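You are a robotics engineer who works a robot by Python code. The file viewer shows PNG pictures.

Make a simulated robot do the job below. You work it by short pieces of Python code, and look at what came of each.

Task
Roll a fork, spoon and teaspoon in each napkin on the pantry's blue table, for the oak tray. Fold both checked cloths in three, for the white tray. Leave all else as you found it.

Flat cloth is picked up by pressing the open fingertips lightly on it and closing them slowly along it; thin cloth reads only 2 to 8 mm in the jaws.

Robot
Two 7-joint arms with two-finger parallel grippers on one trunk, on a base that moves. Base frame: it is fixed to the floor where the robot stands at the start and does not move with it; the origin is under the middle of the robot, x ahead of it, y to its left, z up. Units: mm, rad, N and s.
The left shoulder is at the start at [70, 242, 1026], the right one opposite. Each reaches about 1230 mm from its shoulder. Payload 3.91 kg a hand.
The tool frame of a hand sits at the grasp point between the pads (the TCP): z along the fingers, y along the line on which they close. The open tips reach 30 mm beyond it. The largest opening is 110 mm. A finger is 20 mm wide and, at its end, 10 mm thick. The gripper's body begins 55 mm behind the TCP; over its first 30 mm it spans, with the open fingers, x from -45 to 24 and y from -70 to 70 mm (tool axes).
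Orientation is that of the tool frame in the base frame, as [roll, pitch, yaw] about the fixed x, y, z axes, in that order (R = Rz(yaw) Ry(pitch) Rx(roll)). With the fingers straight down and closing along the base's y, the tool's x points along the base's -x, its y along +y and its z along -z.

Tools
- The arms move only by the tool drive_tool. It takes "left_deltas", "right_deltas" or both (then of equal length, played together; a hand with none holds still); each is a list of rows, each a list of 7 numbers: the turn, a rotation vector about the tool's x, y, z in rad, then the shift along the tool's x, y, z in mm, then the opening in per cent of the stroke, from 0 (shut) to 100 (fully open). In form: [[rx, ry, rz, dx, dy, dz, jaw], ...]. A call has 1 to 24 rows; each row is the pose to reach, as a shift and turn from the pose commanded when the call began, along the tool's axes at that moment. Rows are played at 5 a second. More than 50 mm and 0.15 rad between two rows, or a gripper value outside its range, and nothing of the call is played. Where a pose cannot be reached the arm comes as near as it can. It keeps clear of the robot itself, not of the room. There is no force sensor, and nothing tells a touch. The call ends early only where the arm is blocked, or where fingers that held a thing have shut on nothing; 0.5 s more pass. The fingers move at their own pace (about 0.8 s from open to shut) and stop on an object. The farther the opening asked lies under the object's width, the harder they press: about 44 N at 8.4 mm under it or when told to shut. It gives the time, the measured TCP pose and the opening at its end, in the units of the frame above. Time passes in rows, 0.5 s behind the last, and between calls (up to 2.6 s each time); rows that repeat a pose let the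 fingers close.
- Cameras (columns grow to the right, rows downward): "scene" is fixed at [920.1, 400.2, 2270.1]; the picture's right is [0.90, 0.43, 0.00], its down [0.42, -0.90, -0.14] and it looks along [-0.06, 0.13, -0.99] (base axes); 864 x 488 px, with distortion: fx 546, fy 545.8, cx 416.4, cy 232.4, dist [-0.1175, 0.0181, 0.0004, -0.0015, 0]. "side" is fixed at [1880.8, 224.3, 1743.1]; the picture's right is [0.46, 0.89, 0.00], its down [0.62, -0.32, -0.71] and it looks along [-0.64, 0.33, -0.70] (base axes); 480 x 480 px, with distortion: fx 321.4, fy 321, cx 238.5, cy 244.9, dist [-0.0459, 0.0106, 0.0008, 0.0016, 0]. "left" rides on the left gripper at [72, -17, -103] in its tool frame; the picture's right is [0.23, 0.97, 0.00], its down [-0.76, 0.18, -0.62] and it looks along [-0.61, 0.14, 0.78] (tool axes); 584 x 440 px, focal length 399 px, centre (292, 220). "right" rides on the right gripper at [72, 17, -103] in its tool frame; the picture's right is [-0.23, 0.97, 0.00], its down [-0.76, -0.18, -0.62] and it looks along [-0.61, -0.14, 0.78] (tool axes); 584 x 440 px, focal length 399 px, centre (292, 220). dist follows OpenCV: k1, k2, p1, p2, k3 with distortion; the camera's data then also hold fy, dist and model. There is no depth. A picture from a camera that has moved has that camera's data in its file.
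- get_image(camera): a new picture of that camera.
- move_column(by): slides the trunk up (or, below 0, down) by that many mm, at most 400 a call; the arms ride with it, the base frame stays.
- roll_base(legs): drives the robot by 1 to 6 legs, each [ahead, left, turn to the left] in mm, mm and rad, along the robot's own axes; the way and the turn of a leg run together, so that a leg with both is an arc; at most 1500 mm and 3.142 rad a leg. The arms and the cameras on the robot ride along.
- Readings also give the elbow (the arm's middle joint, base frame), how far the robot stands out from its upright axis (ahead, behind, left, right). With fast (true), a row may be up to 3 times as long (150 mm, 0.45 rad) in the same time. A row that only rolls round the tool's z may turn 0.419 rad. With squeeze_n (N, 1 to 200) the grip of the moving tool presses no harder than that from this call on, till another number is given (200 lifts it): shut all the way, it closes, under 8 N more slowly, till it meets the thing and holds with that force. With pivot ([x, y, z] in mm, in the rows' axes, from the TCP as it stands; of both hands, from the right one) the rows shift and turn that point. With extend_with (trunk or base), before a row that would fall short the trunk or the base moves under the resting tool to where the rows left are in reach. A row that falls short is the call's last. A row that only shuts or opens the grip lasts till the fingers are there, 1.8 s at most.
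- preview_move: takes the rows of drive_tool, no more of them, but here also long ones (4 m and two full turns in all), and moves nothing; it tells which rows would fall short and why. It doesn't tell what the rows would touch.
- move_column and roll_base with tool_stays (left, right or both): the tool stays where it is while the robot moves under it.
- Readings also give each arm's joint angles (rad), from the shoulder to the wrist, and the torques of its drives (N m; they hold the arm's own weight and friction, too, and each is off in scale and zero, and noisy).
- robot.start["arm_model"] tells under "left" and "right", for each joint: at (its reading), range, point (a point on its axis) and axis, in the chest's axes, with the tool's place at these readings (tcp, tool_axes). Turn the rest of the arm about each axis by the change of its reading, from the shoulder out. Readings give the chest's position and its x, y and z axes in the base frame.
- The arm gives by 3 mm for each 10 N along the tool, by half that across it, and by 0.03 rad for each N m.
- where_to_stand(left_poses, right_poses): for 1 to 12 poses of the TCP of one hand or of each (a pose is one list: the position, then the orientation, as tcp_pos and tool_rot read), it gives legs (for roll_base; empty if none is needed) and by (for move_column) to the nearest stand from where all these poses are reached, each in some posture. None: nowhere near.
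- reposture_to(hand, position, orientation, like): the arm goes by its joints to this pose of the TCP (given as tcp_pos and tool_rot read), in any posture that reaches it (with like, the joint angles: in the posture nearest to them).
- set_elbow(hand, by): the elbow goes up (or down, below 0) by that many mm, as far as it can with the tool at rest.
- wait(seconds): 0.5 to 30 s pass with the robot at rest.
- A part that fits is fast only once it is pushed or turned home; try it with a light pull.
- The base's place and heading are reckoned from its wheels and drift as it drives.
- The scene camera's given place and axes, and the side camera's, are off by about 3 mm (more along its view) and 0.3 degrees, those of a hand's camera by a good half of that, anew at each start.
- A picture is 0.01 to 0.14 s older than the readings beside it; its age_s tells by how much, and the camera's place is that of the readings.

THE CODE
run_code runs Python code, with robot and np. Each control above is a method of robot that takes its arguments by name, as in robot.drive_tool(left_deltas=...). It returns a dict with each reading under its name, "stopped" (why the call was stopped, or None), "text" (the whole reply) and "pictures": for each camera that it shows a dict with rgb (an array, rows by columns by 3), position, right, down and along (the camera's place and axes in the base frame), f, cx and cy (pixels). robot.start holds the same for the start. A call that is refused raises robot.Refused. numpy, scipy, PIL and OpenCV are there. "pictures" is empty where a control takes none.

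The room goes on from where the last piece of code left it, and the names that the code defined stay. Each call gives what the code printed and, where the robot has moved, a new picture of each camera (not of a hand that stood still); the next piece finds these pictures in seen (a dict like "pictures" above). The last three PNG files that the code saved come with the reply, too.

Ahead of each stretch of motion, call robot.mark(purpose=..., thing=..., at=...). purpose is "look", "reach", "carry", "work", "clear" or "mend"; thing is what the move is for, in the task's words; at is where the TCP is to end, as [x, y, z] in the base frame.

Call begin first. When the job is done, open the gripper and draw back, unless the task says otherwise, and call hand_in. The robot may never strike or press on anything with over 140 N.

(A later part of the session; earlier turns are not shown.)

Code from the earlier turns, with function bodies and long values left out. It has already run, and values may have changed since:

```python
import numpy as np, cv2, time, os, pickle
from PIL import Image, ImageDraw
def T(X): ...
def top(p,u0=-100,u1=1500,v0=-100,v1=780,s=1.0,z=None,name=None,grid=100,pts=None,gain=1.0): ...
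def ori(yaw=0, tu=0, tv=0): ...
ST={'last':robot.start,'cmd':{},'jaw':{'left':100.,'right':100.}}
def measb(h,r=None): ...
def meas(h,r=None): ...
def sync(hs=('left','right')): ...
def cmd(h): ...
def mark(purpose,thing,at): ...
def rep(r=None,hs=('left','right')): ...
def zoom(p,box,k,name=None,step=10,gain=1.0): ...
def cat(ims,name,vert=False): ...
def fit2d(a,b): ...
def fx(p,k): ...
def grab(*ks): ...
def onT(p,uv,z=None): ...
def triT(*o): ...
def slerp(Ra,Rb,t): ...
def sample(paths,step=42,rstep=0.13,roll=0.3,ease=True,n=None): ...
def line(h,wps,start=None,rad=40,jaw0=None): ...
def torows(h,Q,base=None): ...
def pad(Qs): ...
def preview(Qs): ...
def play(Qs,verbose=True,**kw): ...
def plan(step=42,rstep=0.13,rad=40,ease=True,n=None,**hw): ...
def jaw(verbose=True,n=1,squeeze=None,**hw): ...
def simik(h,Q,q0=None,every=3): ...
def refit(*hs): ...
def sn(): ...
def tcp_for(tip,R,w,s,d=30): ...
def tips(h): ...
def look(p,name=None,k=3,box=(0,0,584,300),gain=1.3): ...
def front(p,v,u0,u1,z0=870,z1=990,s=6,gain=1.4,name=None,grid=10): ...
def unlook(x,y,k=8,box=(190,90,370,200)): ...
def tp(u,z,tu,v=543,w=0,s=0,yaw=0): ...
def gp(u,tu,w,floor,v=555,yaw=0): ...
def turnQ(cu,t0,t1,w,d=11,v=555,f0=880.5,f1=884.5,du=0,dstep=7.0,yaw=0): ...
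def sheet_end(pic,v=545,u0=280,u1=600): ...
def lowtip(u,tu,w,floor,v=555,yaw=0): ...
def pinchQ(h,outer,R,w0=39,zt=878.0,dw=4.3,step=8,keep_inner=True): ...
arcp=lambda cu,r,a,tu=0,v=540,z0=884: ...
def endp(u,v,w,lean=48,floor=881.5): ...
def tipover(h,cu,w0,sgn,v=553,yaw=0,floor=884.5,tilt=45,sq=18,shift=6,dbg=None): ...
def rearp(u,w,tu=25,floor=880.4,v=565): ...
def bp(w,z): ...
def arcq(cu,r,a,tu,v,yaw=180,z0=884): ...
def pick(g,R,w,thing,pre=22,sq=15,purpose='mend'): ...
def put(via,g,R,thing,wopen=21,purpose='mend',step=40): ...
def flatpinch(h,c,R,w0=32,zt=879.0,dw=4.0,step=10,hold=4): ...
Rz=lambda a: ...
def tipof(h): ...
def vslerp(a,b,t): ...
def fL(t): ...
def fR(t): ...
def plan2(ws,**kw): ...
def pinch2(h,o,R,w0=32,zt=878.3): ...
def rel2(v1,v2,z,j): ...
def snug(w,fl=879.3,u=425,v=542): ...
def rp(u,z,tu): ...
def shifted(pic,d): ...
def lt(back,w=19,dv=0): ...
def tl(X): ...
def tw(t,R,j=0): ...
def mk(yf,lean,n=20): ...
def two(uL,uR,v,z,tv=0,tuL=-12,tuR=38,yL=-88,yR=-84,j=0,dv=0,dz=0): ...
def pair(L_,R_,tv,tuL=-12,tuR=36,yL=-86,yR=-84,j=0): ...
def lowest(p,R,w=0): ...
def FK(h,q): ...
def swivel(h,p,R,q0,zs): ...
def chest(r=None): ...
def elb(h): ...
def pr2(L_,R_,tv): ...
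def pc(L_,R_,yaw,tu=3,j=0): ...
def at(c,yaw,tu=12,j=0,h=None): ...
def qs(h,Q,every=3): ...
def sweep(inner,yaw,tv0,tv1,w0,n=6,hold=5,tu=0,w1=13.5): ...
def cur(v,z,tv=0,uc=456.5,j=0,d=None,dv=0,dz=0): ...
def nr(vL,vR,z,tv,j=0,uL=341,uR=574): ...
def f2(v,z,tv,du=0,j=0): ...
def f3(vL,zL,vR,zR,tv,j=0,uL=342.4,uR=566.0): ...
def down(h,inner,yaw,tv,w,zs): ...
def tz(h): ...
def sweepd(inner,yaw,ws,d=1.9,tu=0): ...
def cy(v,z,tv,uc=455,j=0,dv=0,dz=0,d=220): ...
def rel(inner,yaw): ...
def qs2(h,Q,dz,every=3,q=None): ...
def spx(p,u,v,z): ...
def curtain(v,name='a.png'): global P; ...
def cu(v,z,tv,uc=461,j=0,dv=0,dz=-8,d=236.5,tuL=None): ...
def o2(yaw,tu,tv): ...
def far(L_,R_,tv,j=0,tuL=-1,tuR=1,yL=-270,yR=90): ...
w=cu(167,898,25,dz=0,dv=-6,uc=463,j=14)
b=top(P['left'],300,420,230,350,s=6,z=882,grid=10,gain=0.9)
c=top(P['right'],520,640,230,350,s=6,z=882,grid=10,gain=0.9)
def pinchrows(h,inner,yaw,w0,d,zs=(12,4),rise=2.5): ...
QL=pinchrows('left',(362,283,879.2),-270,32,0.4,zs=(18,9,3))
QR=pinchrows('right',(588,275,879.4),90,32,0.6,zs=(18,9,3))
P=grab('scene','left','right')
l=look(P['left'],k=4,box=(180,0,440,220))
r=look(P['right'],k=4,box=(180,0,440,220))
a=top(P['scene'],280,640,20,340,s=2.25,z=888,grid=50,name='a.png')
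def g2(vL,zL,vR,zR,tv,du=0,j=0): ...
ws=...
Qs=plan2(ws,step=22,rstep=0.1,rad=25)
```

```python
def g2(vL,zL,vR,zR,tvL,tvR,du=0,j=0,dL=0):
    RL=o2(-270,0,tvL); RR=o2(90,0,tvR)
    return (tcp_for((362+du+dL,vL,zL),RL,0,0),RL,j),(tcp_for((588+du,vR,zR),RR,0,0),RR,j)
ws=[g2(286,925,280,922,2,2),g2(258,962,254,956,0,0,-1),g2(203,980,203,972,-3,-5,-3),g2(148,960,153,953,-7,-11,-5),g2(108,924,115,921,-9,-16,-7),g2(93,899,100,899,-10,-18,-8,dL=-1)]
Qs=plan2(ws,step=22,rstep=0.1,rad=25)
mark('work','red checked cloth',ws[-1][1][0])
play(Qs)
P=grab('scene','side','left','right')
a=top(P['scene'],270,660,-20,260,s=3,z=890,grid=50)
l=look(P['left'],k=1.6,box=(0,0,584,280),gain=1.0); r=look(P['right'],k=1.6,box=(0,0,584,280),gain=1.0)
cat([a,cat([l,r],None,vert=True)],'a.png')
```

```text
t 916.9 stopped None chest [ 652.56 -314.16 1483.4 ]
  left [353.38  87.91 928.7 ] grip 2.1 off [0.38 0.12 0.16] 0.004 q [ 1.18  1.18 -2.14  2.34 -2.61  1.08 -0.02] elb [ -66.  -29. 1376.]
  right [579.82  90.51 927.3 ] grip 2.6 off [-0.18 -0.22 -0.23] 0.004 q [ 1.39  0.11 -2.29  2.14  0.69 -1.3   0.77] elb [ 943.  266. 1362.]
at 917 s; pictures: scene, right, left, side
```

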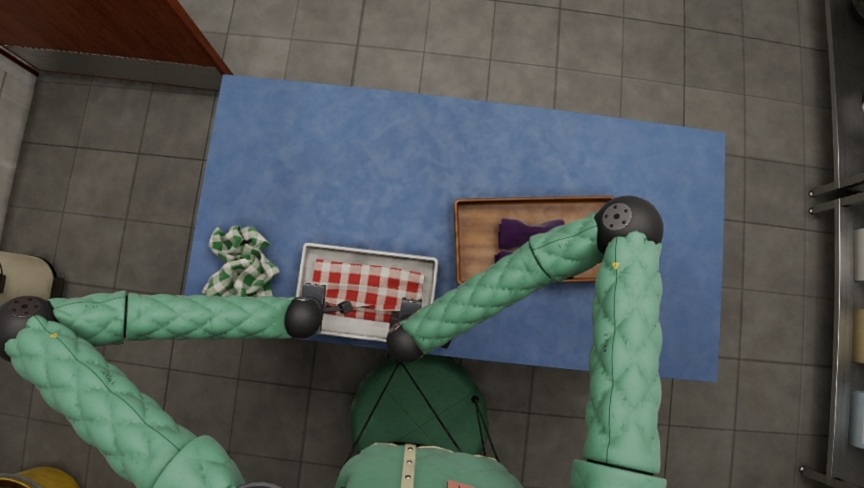

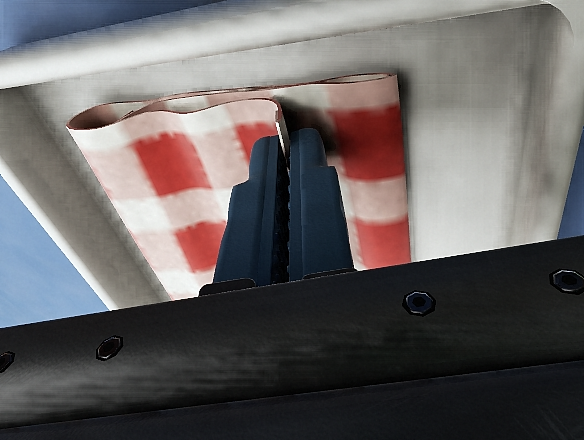

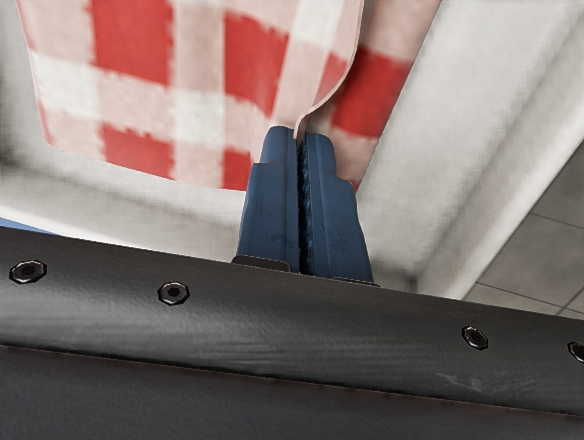

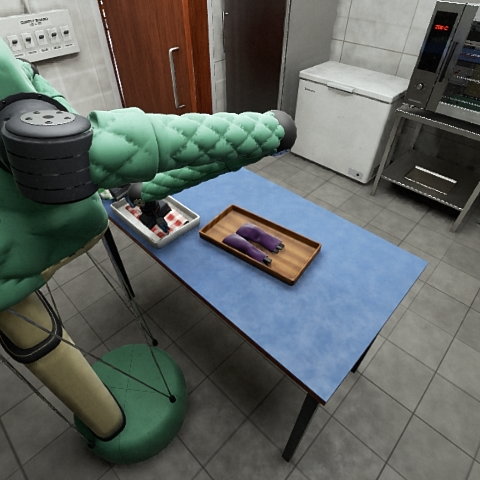

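View /workdir/runs/start0/a.png

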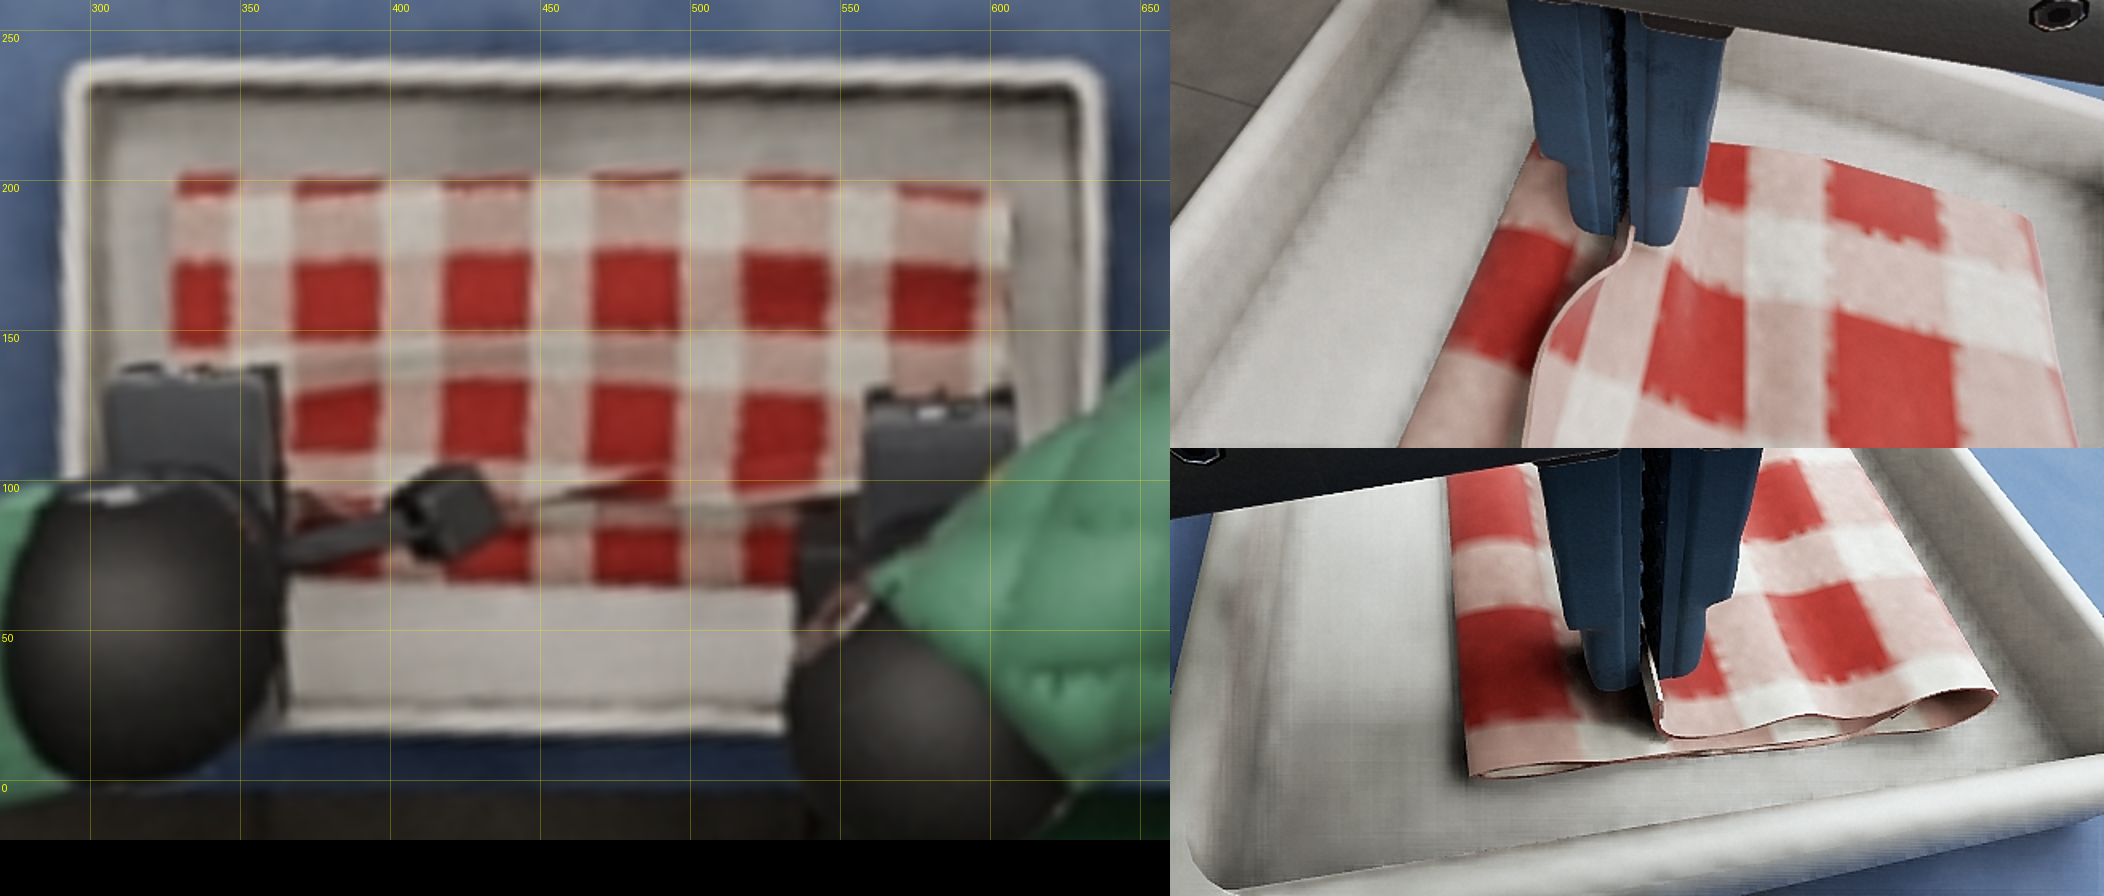

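```python
def farfix(t,yaw,tv,w):
    R=o2(yaw,0,tv); s=1 if R[1,1]>0 else -1
    return (tcp_for(t,R,w,s),R,w)
QL=[farfix((353,89,896),-270,-9,0)]+[farfix((353,91,896.5),-270,tv,w) for w,tv in ((13,-7),(20,-5),(26,-3),(26,-3))]
QR=[farfix((580,96,896),90,-15,0)]+[farfix((580,98,896.5),90,tv,w) for w,tv in ((13,-11),(20,-7),(26,-3),(26,-3))]
mark('clear','red checked cloth',(580,70,960))
play({'left':QL,'right':QR})
P=grab('scene','left','right')
l=look(P['left'],k=3,box=(100,0,500,280),gain=1.0); r=look(P['right'],k=3,box=(100,0,500,280),gain=1.0)
cat([l,r],'b.png')
```

```text
t 918.2 stopped None chest [ 652.39 -313.77 1483.9 ]
  left [352.41  76.75 925.8 ] grip 26.3 off [-0.59  0.3   0.02] 0.003 q [ 1.2   1.17 -2.14  2.33 -2.45  1.07 -0.1 ] elb [ -64.  -23. 1380.]
  right [580.08  82.94 925.7 ] grip 26.5 off [ 0.08 -0.51 -0.08] 0.005 q [ 1.4   0.16 -2.25  2.1   0.96 -1.11  0.58] elb [ 968.  265. 1369.]
at 918 s; pictures: scene, right, left, side
```

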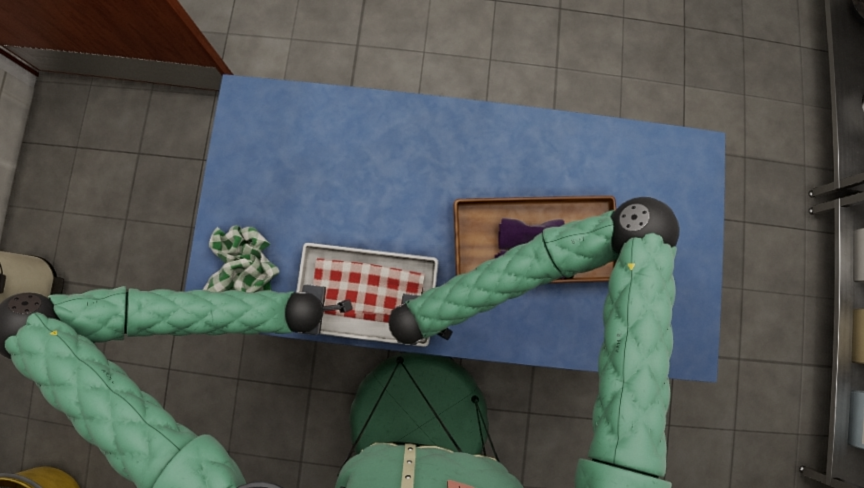

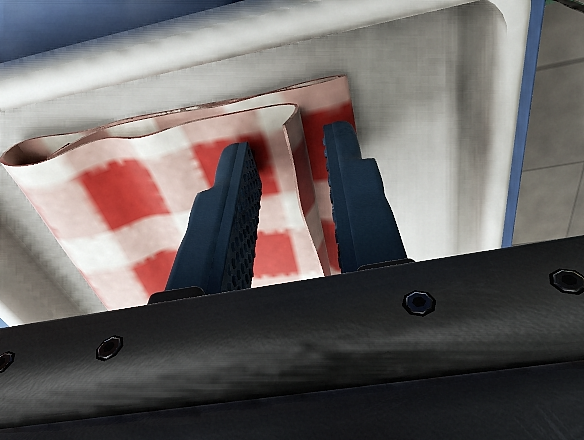

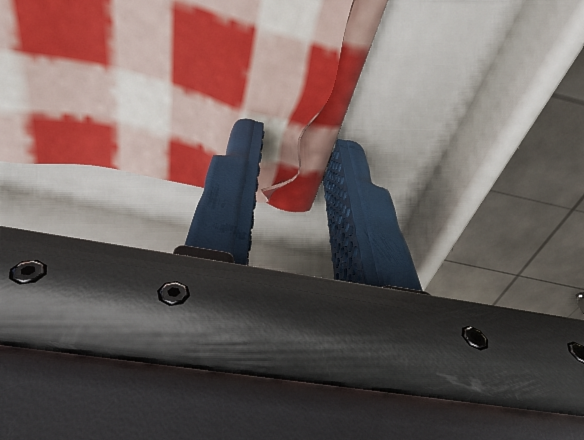

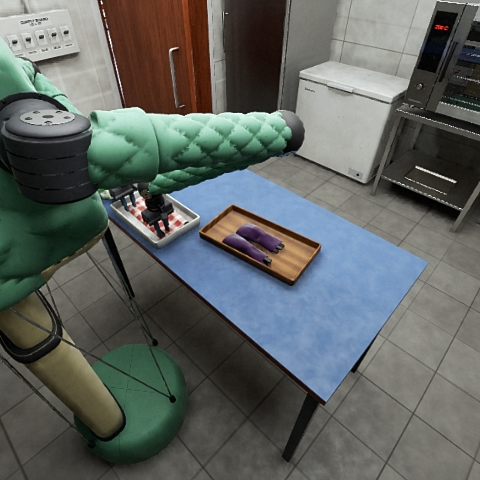

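View /workdir/runs/start0/b.png

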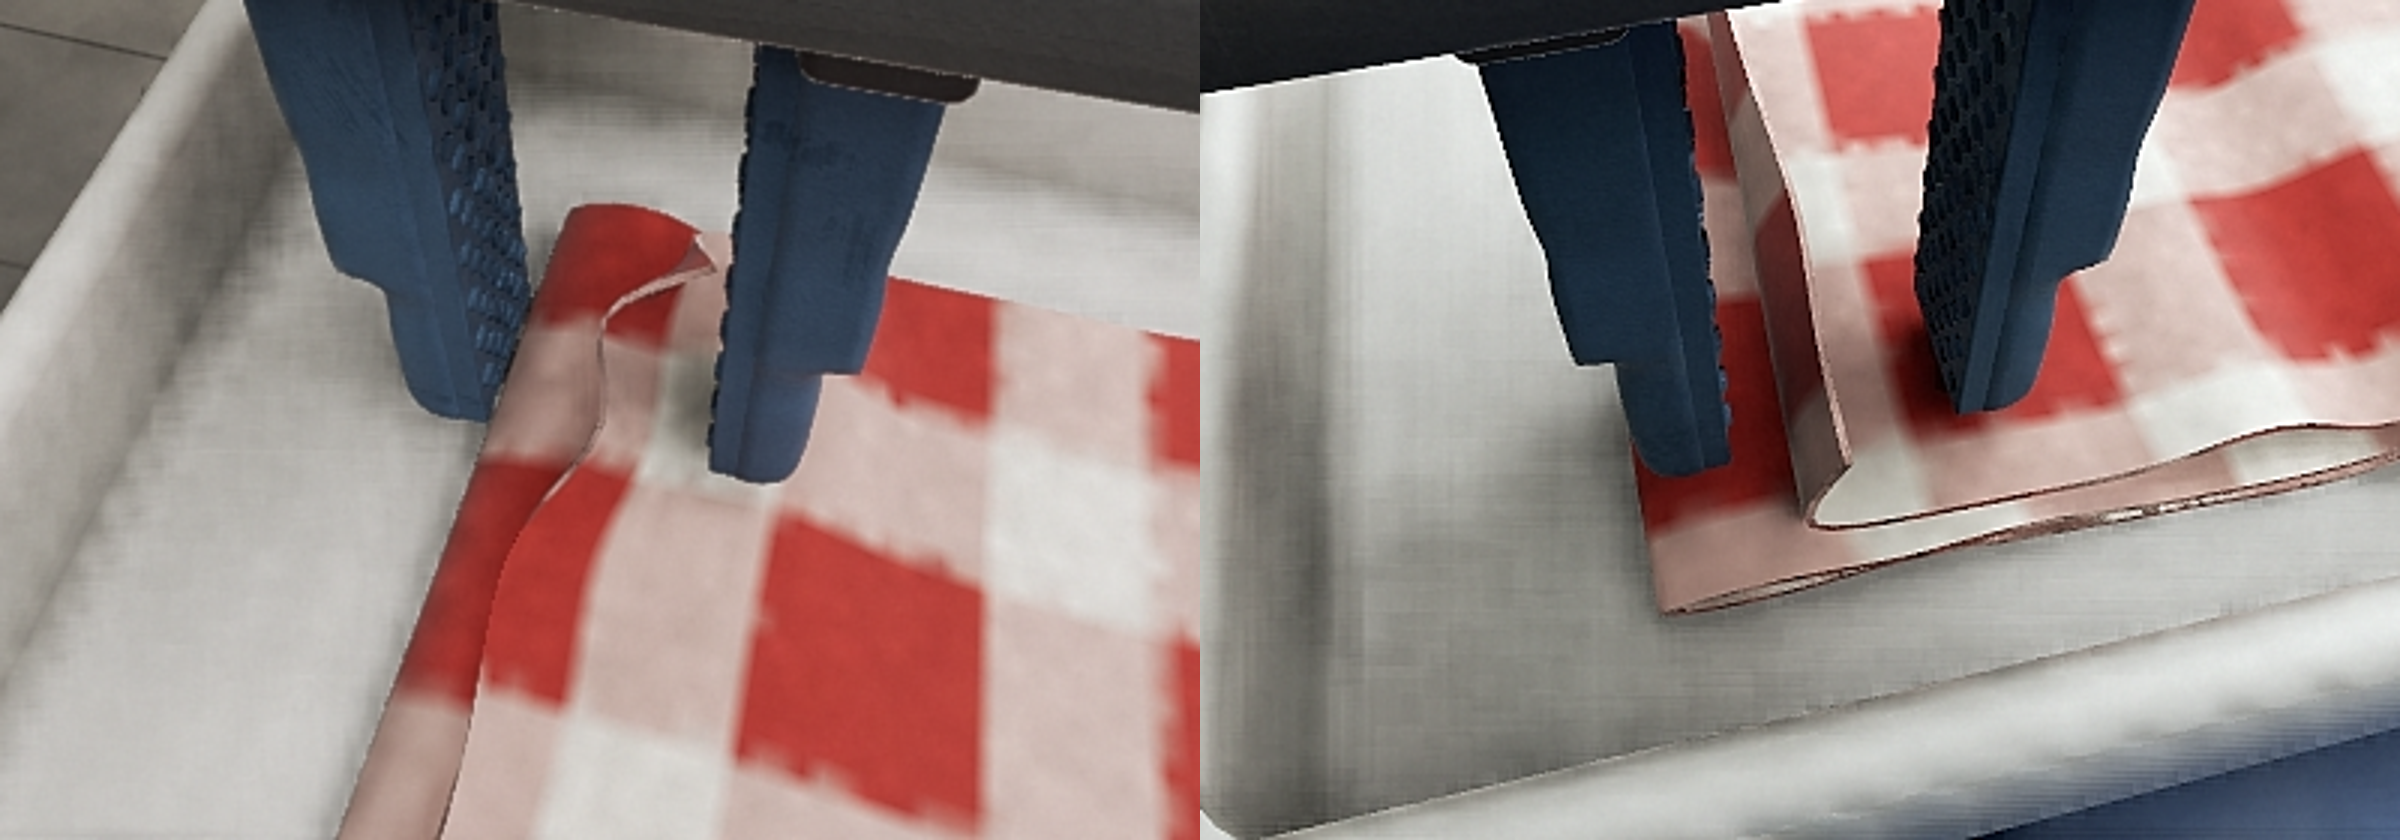

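```python
import inspect
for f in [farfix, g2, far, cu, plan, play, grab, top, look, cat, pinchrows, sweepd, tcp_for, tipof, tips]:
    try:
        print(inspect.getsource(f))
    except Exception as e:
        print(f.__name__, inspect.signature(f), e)
```

```text
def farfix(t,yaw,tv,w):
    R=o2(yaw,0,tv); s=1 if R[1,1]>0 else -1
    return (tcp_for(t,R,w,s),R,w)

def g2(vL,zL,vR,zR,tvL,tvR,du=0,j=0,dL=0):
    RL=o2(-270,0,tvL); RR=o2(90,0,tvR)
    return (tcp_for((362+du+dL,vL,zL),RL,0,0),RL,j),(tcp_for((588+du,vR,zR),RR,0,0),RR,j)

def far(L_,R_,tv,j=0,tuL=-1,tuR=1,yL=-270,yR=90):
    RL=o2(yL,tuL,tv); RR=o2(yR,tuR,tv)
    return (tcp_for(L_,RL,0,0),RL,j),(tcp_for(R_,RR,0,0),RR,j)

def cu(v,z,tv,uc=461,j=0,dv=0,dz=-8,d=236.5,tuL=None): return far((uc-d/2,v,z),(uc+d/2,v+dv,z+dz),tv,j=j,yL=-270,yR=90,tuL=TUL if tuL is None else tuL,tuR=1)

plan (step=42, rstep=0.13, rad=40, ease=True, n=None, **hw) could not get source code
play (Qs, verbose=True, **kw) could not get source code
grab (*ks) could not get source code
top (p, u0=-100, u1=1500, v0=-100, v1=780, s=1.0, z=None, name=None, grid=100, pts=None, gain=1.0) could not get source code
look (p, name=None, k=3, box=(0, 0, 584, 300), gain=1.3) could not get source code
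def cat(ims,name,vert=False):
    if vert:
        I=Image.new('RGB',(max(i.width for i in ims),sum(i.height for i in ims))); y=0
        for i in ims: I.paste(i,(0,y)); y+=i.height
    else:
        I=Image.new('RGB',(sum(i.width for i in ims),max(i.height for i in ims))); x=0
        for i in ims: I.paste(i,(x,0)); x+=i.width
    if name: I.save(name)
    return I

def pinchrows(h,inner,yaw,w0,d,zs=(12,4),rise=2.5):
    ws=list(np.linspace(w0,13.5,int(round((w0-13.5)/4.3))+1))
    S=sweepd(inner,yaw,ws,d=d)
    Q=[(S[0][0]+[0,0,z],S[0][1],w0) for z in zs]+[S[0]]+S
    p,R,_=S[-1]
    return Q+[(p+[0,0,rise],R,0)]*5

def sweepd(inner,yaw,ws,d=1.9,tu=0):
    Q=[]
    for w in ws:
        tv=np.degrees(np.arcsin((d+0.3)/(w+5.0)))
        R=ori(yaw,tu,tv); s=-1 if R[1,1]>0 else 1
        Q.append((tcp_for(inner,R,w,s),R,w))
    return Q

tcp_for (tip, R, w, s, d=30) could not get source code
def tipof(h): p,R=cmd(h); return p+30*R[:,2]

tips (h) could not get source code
at 918 s; pictures: none, as the robot has not moved
```

```python
P=grab('scene','side','left','right')
print(type(P), P.keys() if hasattr(P,'keys') else len(P))
for h in ['left','right']:
    print(h, cmd(h), tips(h), jaw(h) if callable(jaw) else jaw)
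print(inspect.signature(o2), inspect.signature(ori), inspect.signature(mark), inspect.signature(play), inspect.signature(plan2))
```

```text
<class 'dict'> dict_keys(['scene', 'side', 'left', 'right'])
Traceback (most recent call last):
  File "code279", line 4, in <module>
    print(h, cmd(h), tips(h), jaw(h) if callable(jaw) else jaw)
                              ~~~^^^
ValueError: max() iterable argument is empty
at 918 s; pictures: none, as the robot has not moved
```

```python
for h in ['left','right']:
    print(h, cmd(h), tips(h))
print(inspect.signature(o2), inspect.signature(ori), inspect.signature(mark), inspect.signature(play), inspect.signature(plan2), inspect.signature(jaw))
print(ST.keys(), ST['cmd'])
a=Image.fromarray(P['left']['rgb']); b=Image.fromarray(P['right']['rgb'])
cat([a,b],'a.png')
cat([top(P['scene'],0,700,-20,340,2,z=889),Image.fromarray(P['side']['rgb']).crop((60,140,300,380)).resize((720,720),Image.LANCZOS)],'b.png')
```

```text
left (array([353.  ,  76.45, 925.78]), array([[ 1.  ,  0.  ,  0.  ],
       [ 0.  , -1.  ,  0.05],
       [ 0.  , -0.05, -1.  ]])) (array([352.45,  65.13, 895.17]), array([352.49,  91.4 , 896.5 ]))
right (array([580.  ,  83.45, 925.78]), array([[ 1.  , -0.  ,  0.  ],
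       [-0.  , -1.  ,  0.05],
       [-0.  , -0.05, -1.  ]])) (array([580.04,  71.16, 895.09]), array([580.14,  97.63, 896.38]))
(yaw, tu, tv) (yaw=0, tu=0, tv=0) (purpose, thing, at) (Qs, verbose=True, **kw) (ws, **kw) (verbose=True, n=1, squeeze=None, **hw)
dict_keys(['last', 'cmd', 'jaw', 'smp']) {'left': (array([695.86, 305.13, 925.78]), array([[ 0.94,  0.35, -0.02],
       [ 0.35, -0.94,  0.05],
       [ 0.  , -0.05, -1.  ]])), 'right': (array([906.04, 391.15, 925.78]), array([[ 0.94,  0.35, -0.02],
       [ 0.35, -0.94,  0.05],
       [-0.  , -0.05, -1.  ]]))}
at 918 s; pictures: a.png
```

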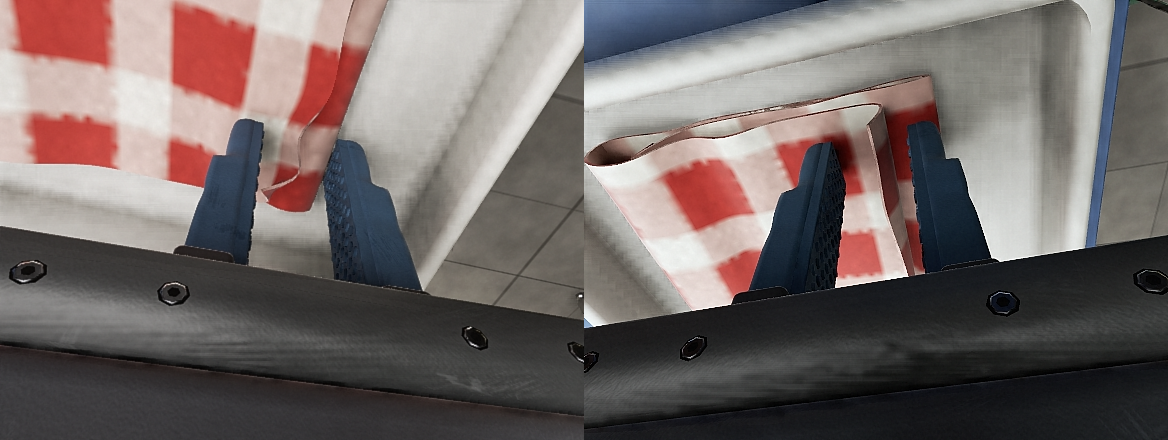

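View /workdir/runs/start0/a.png

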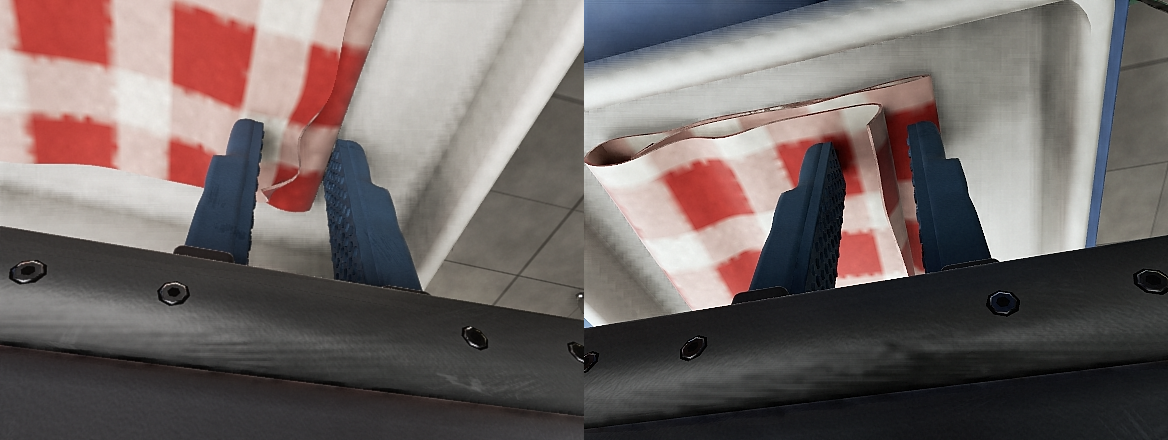

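View /workdir/runs/start0/b.png

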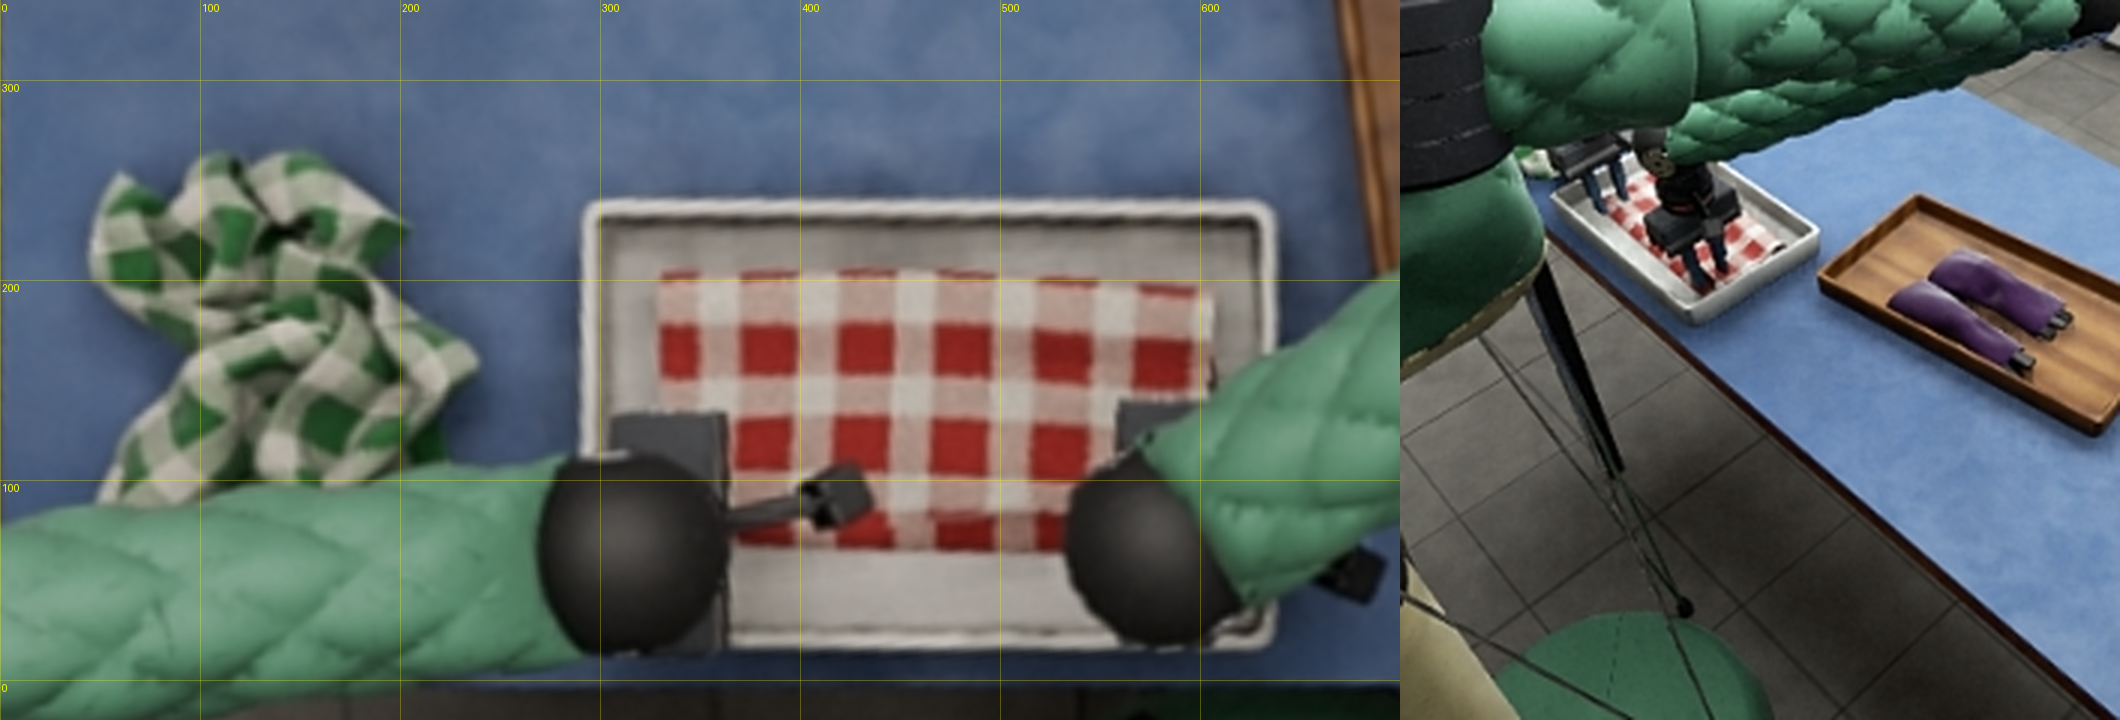

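```python
a=look(P['left'],None,3,(180,0,430,300),1.2); b=look(P['right'],None,3,(150,40,420,300),1.2)
cat([a,b],'a.png')
```

```text
at 918 s; pictures: a.png
```

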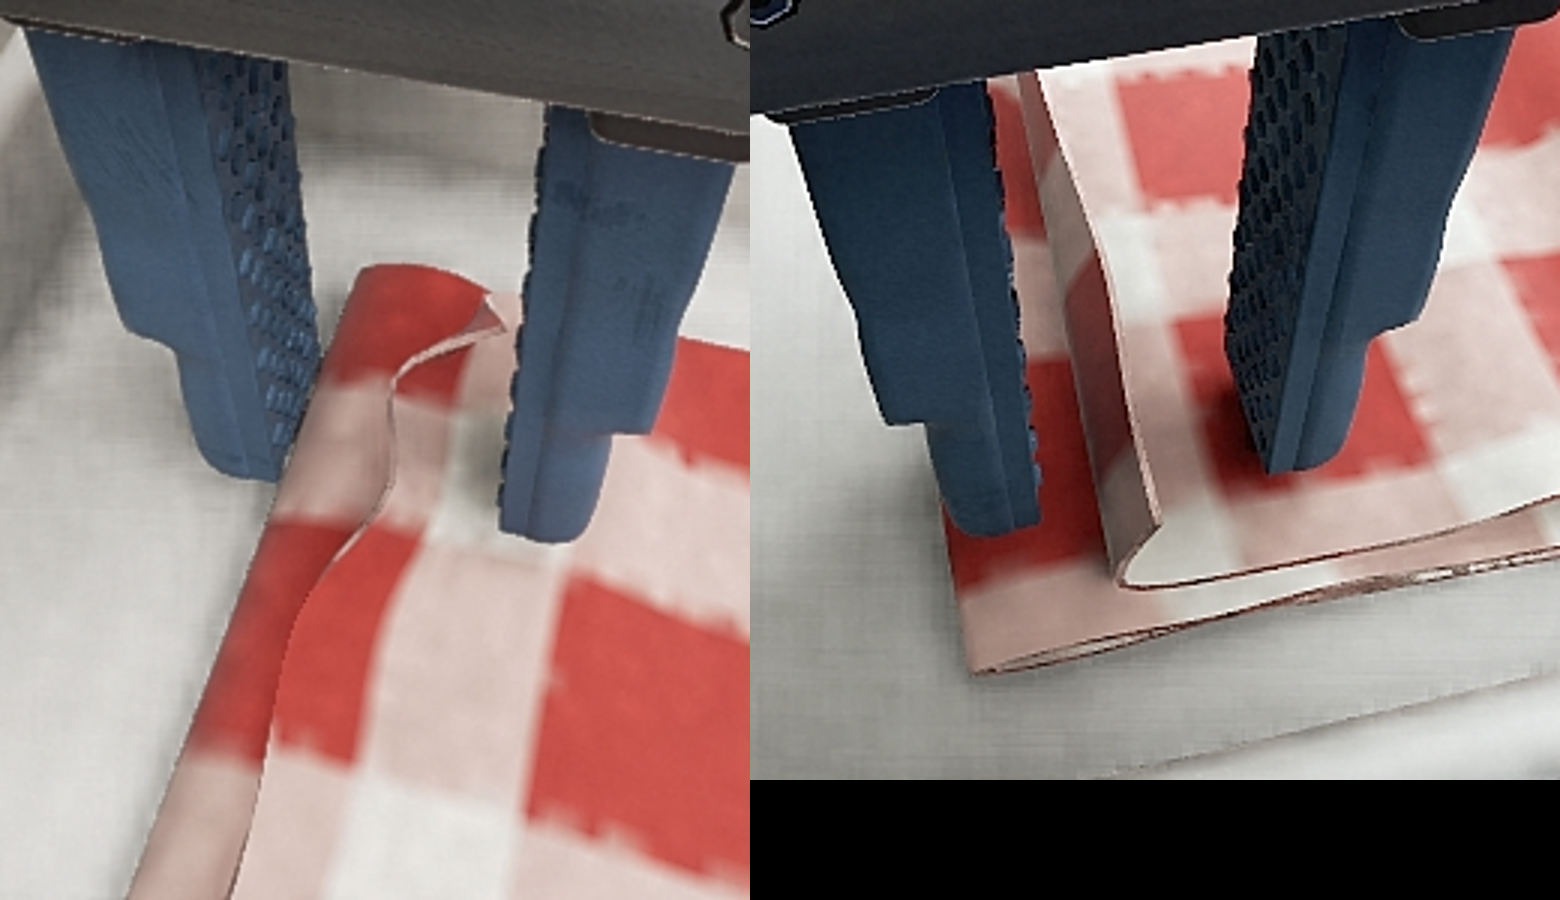

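View /workdir/runs/start0/a.png

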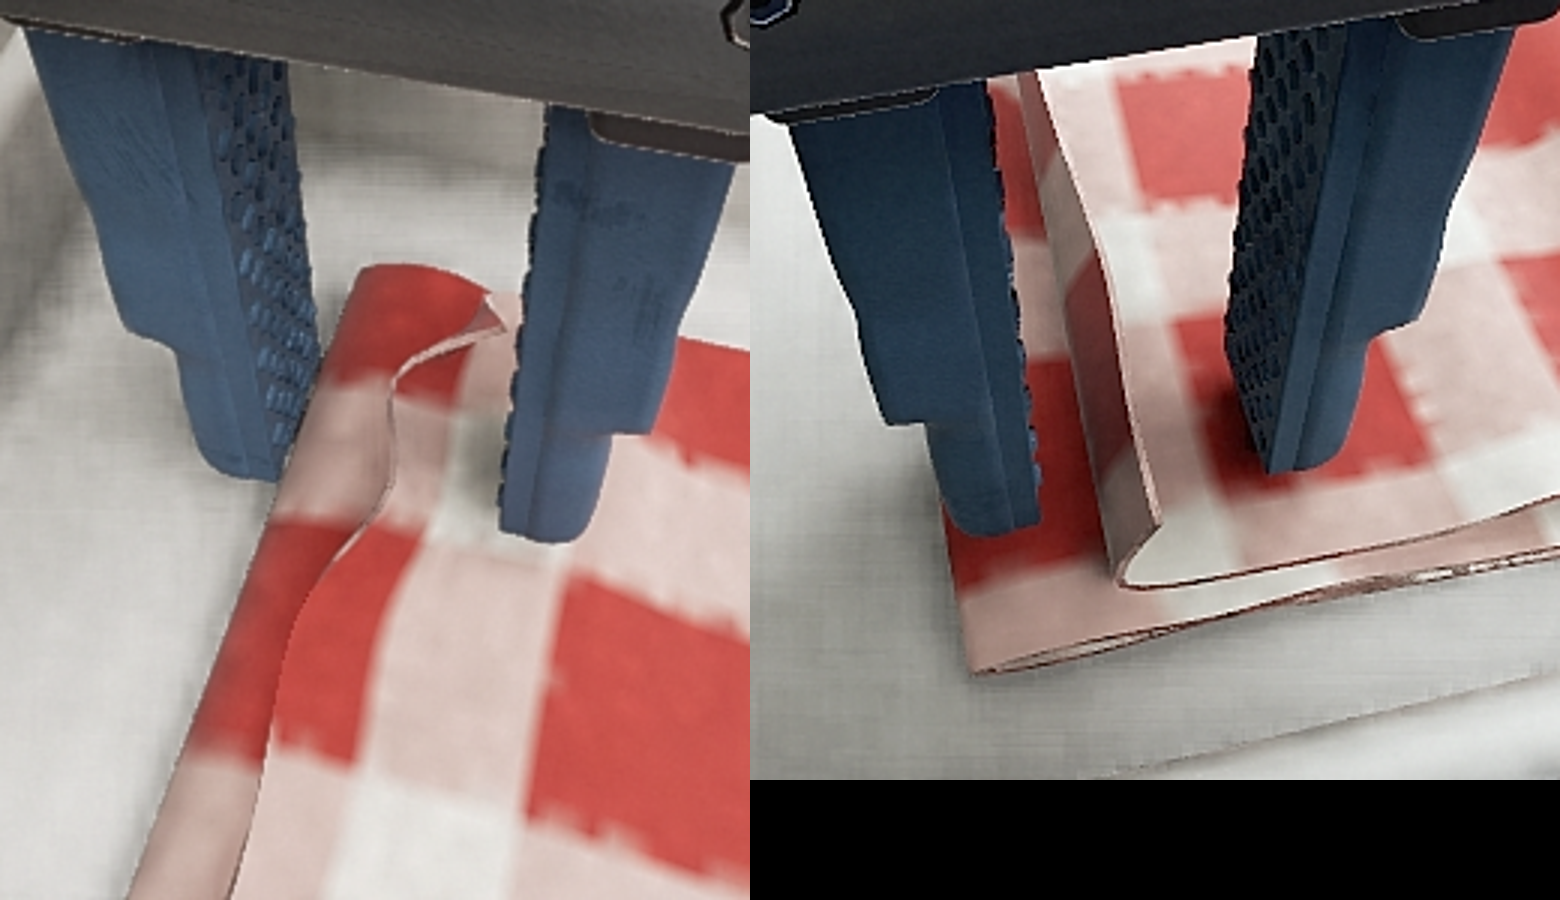

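```python
QL=[farfix((353,90,894),-270,0,26),farfix((353,83,893),-270,3,24),farfix((353,75,892.3),-270,4,22),farfix((353,67,891.6),-270,4,20),farfix((353,62,890.5),-270,4,20),farfix((353,62,889.3),-270,4,20),farfix((353,62,889.3),-270,4,20),farfix((353,62,896),-270,4,20),farfix((353,64,912),-270,4,20)]
QR=[farfix((580,97,894),90,0,26),farfix((580,92,893),90,3,26),farfix((580,85,892.3),90,4,26),farfix((580,78,891.6),90,4,26),farfix((580,73,890.5),90,4,26),farfix((580,73,889.3),90,4,26),farfix((580,73,889.3),90,4,26),farfix((580,73,896),90,4,26),farfix((580,75,912),90,4,26)]
Qs={'left':QL,'right':QR}
for q in QL[3:6]: 
    p,R,w=q; print(p+30*R[:,2]+R[:,1]*w/2, p+30*R[:,2]-R[:,1]*w/2)
print(preview(Qs))
```

```text
[353.    47.05 893.  ] [353.   67.  891.6]
[353.    42.05 891.9 ] [353.   62.  890.5]
[353.    42.05 890.7 ] [353.   62.  889.3]
every row is in reach
{'stopped': None, 'text': 'every row is in reach', 'every row is in reach': '', 'pictures': {}}
at 918 s; pictures: scene, side
```

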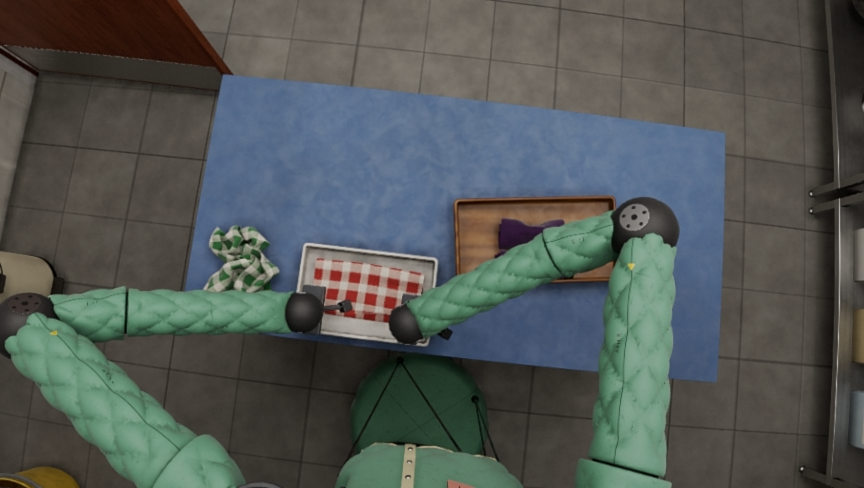

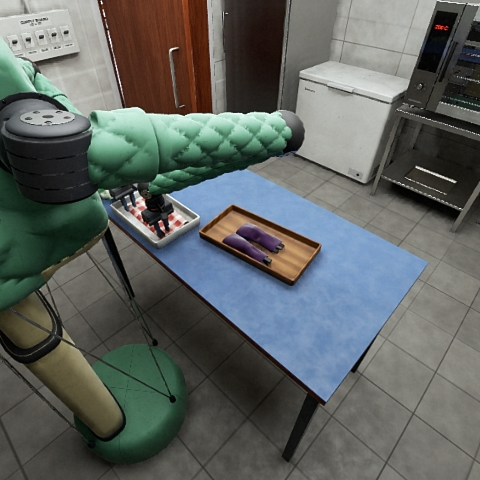

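```python
QL=[farfix((353,90,894),-270,0,26),farfix((353,83,893),-270,3,22),farfix((353,75,892.3),-270,4,18),farfix((353,67,891.6),-270,4,18),farfix((353,62,890.5),-270,4,18),farfix((353,62,889.3),-270,4,18),farfix((353,62,889.3),-270,4,18),farfix((353,62,896),-270,4,18),farfix((353,66,915),-270,4,18),farfix((353,72,940),-270,4,18)]
QR=QR+[farfix((580,82,940),90,4,26)]
mark('work','red checked cloth (smooth the hem)',(353,55,920))
play({'left':QL,'right':QR})
P=grab('scene','left','right')
a=Image.fromarray(P['left']['rgb']); b=Image.fromarray(P['right']['rgb'])
cat([a,b],'a.png')
```

```text
t 920.6 stopped None chest [ 652.61 -314.6  1482.8 ]
  left [352.65  64.81 970.9 ] grip 17.4 off [-0.35 -0.31  0.35] 0.006 q [ 1.29  1.21 -2.13  2.38 -2.23  1.14 -0.2 ] elb [ -73.  -32. 1403.]
  right [579.77  70.67 970.7 ] grip 26.5 off [-0.23 -0.45 -0.13] 0.006 q [ 1.45  0.19 -2.19  2.15  1.14 -1.08  0.5 ] elb [ 983.  269. 1397.]
at 921 s; pictures: scene, right, left, side, a.png
```

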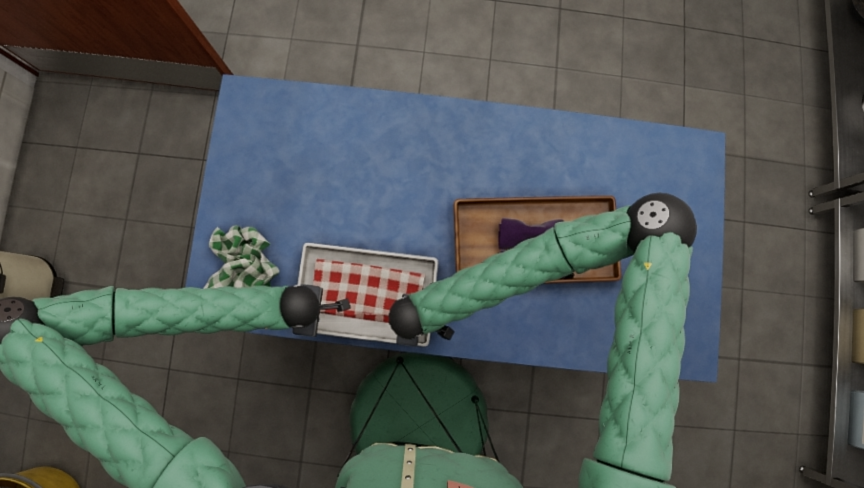

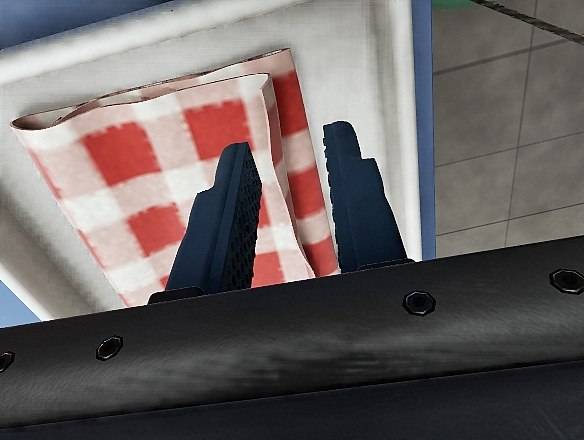

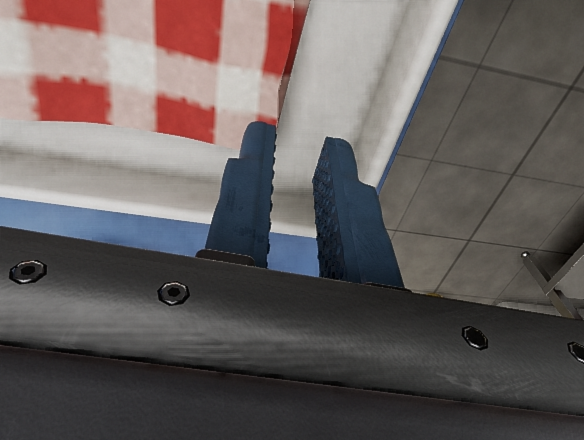

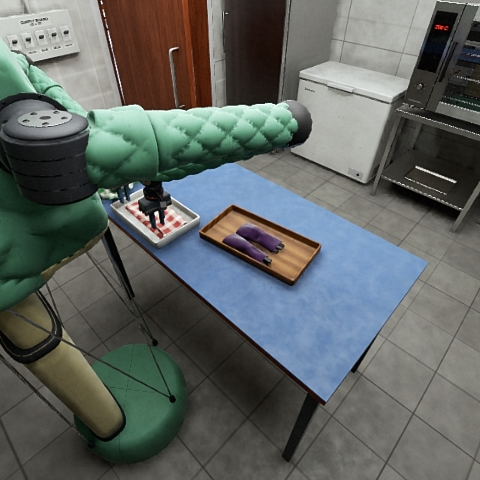

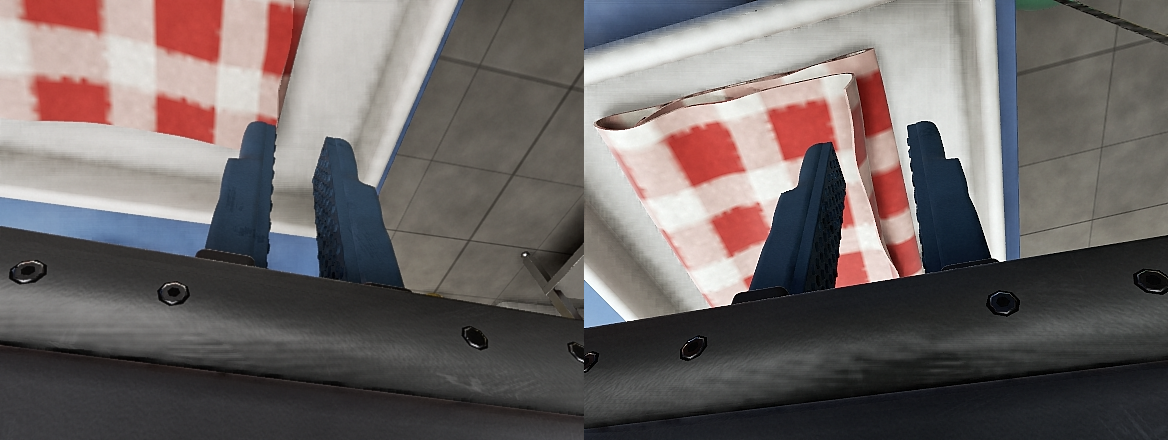

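```python
a=look(P['left'],None,3,(130,0,380,250),1.2); b=look(P['right'],None,3,(120,30,400,290),1.2)
cat([a,b],'a.png')
top(P['scene'],0,700,-20,340,2.5,z=889,name='b.png')
```

```text
at 921 s; pictures: a.png, b.png
```

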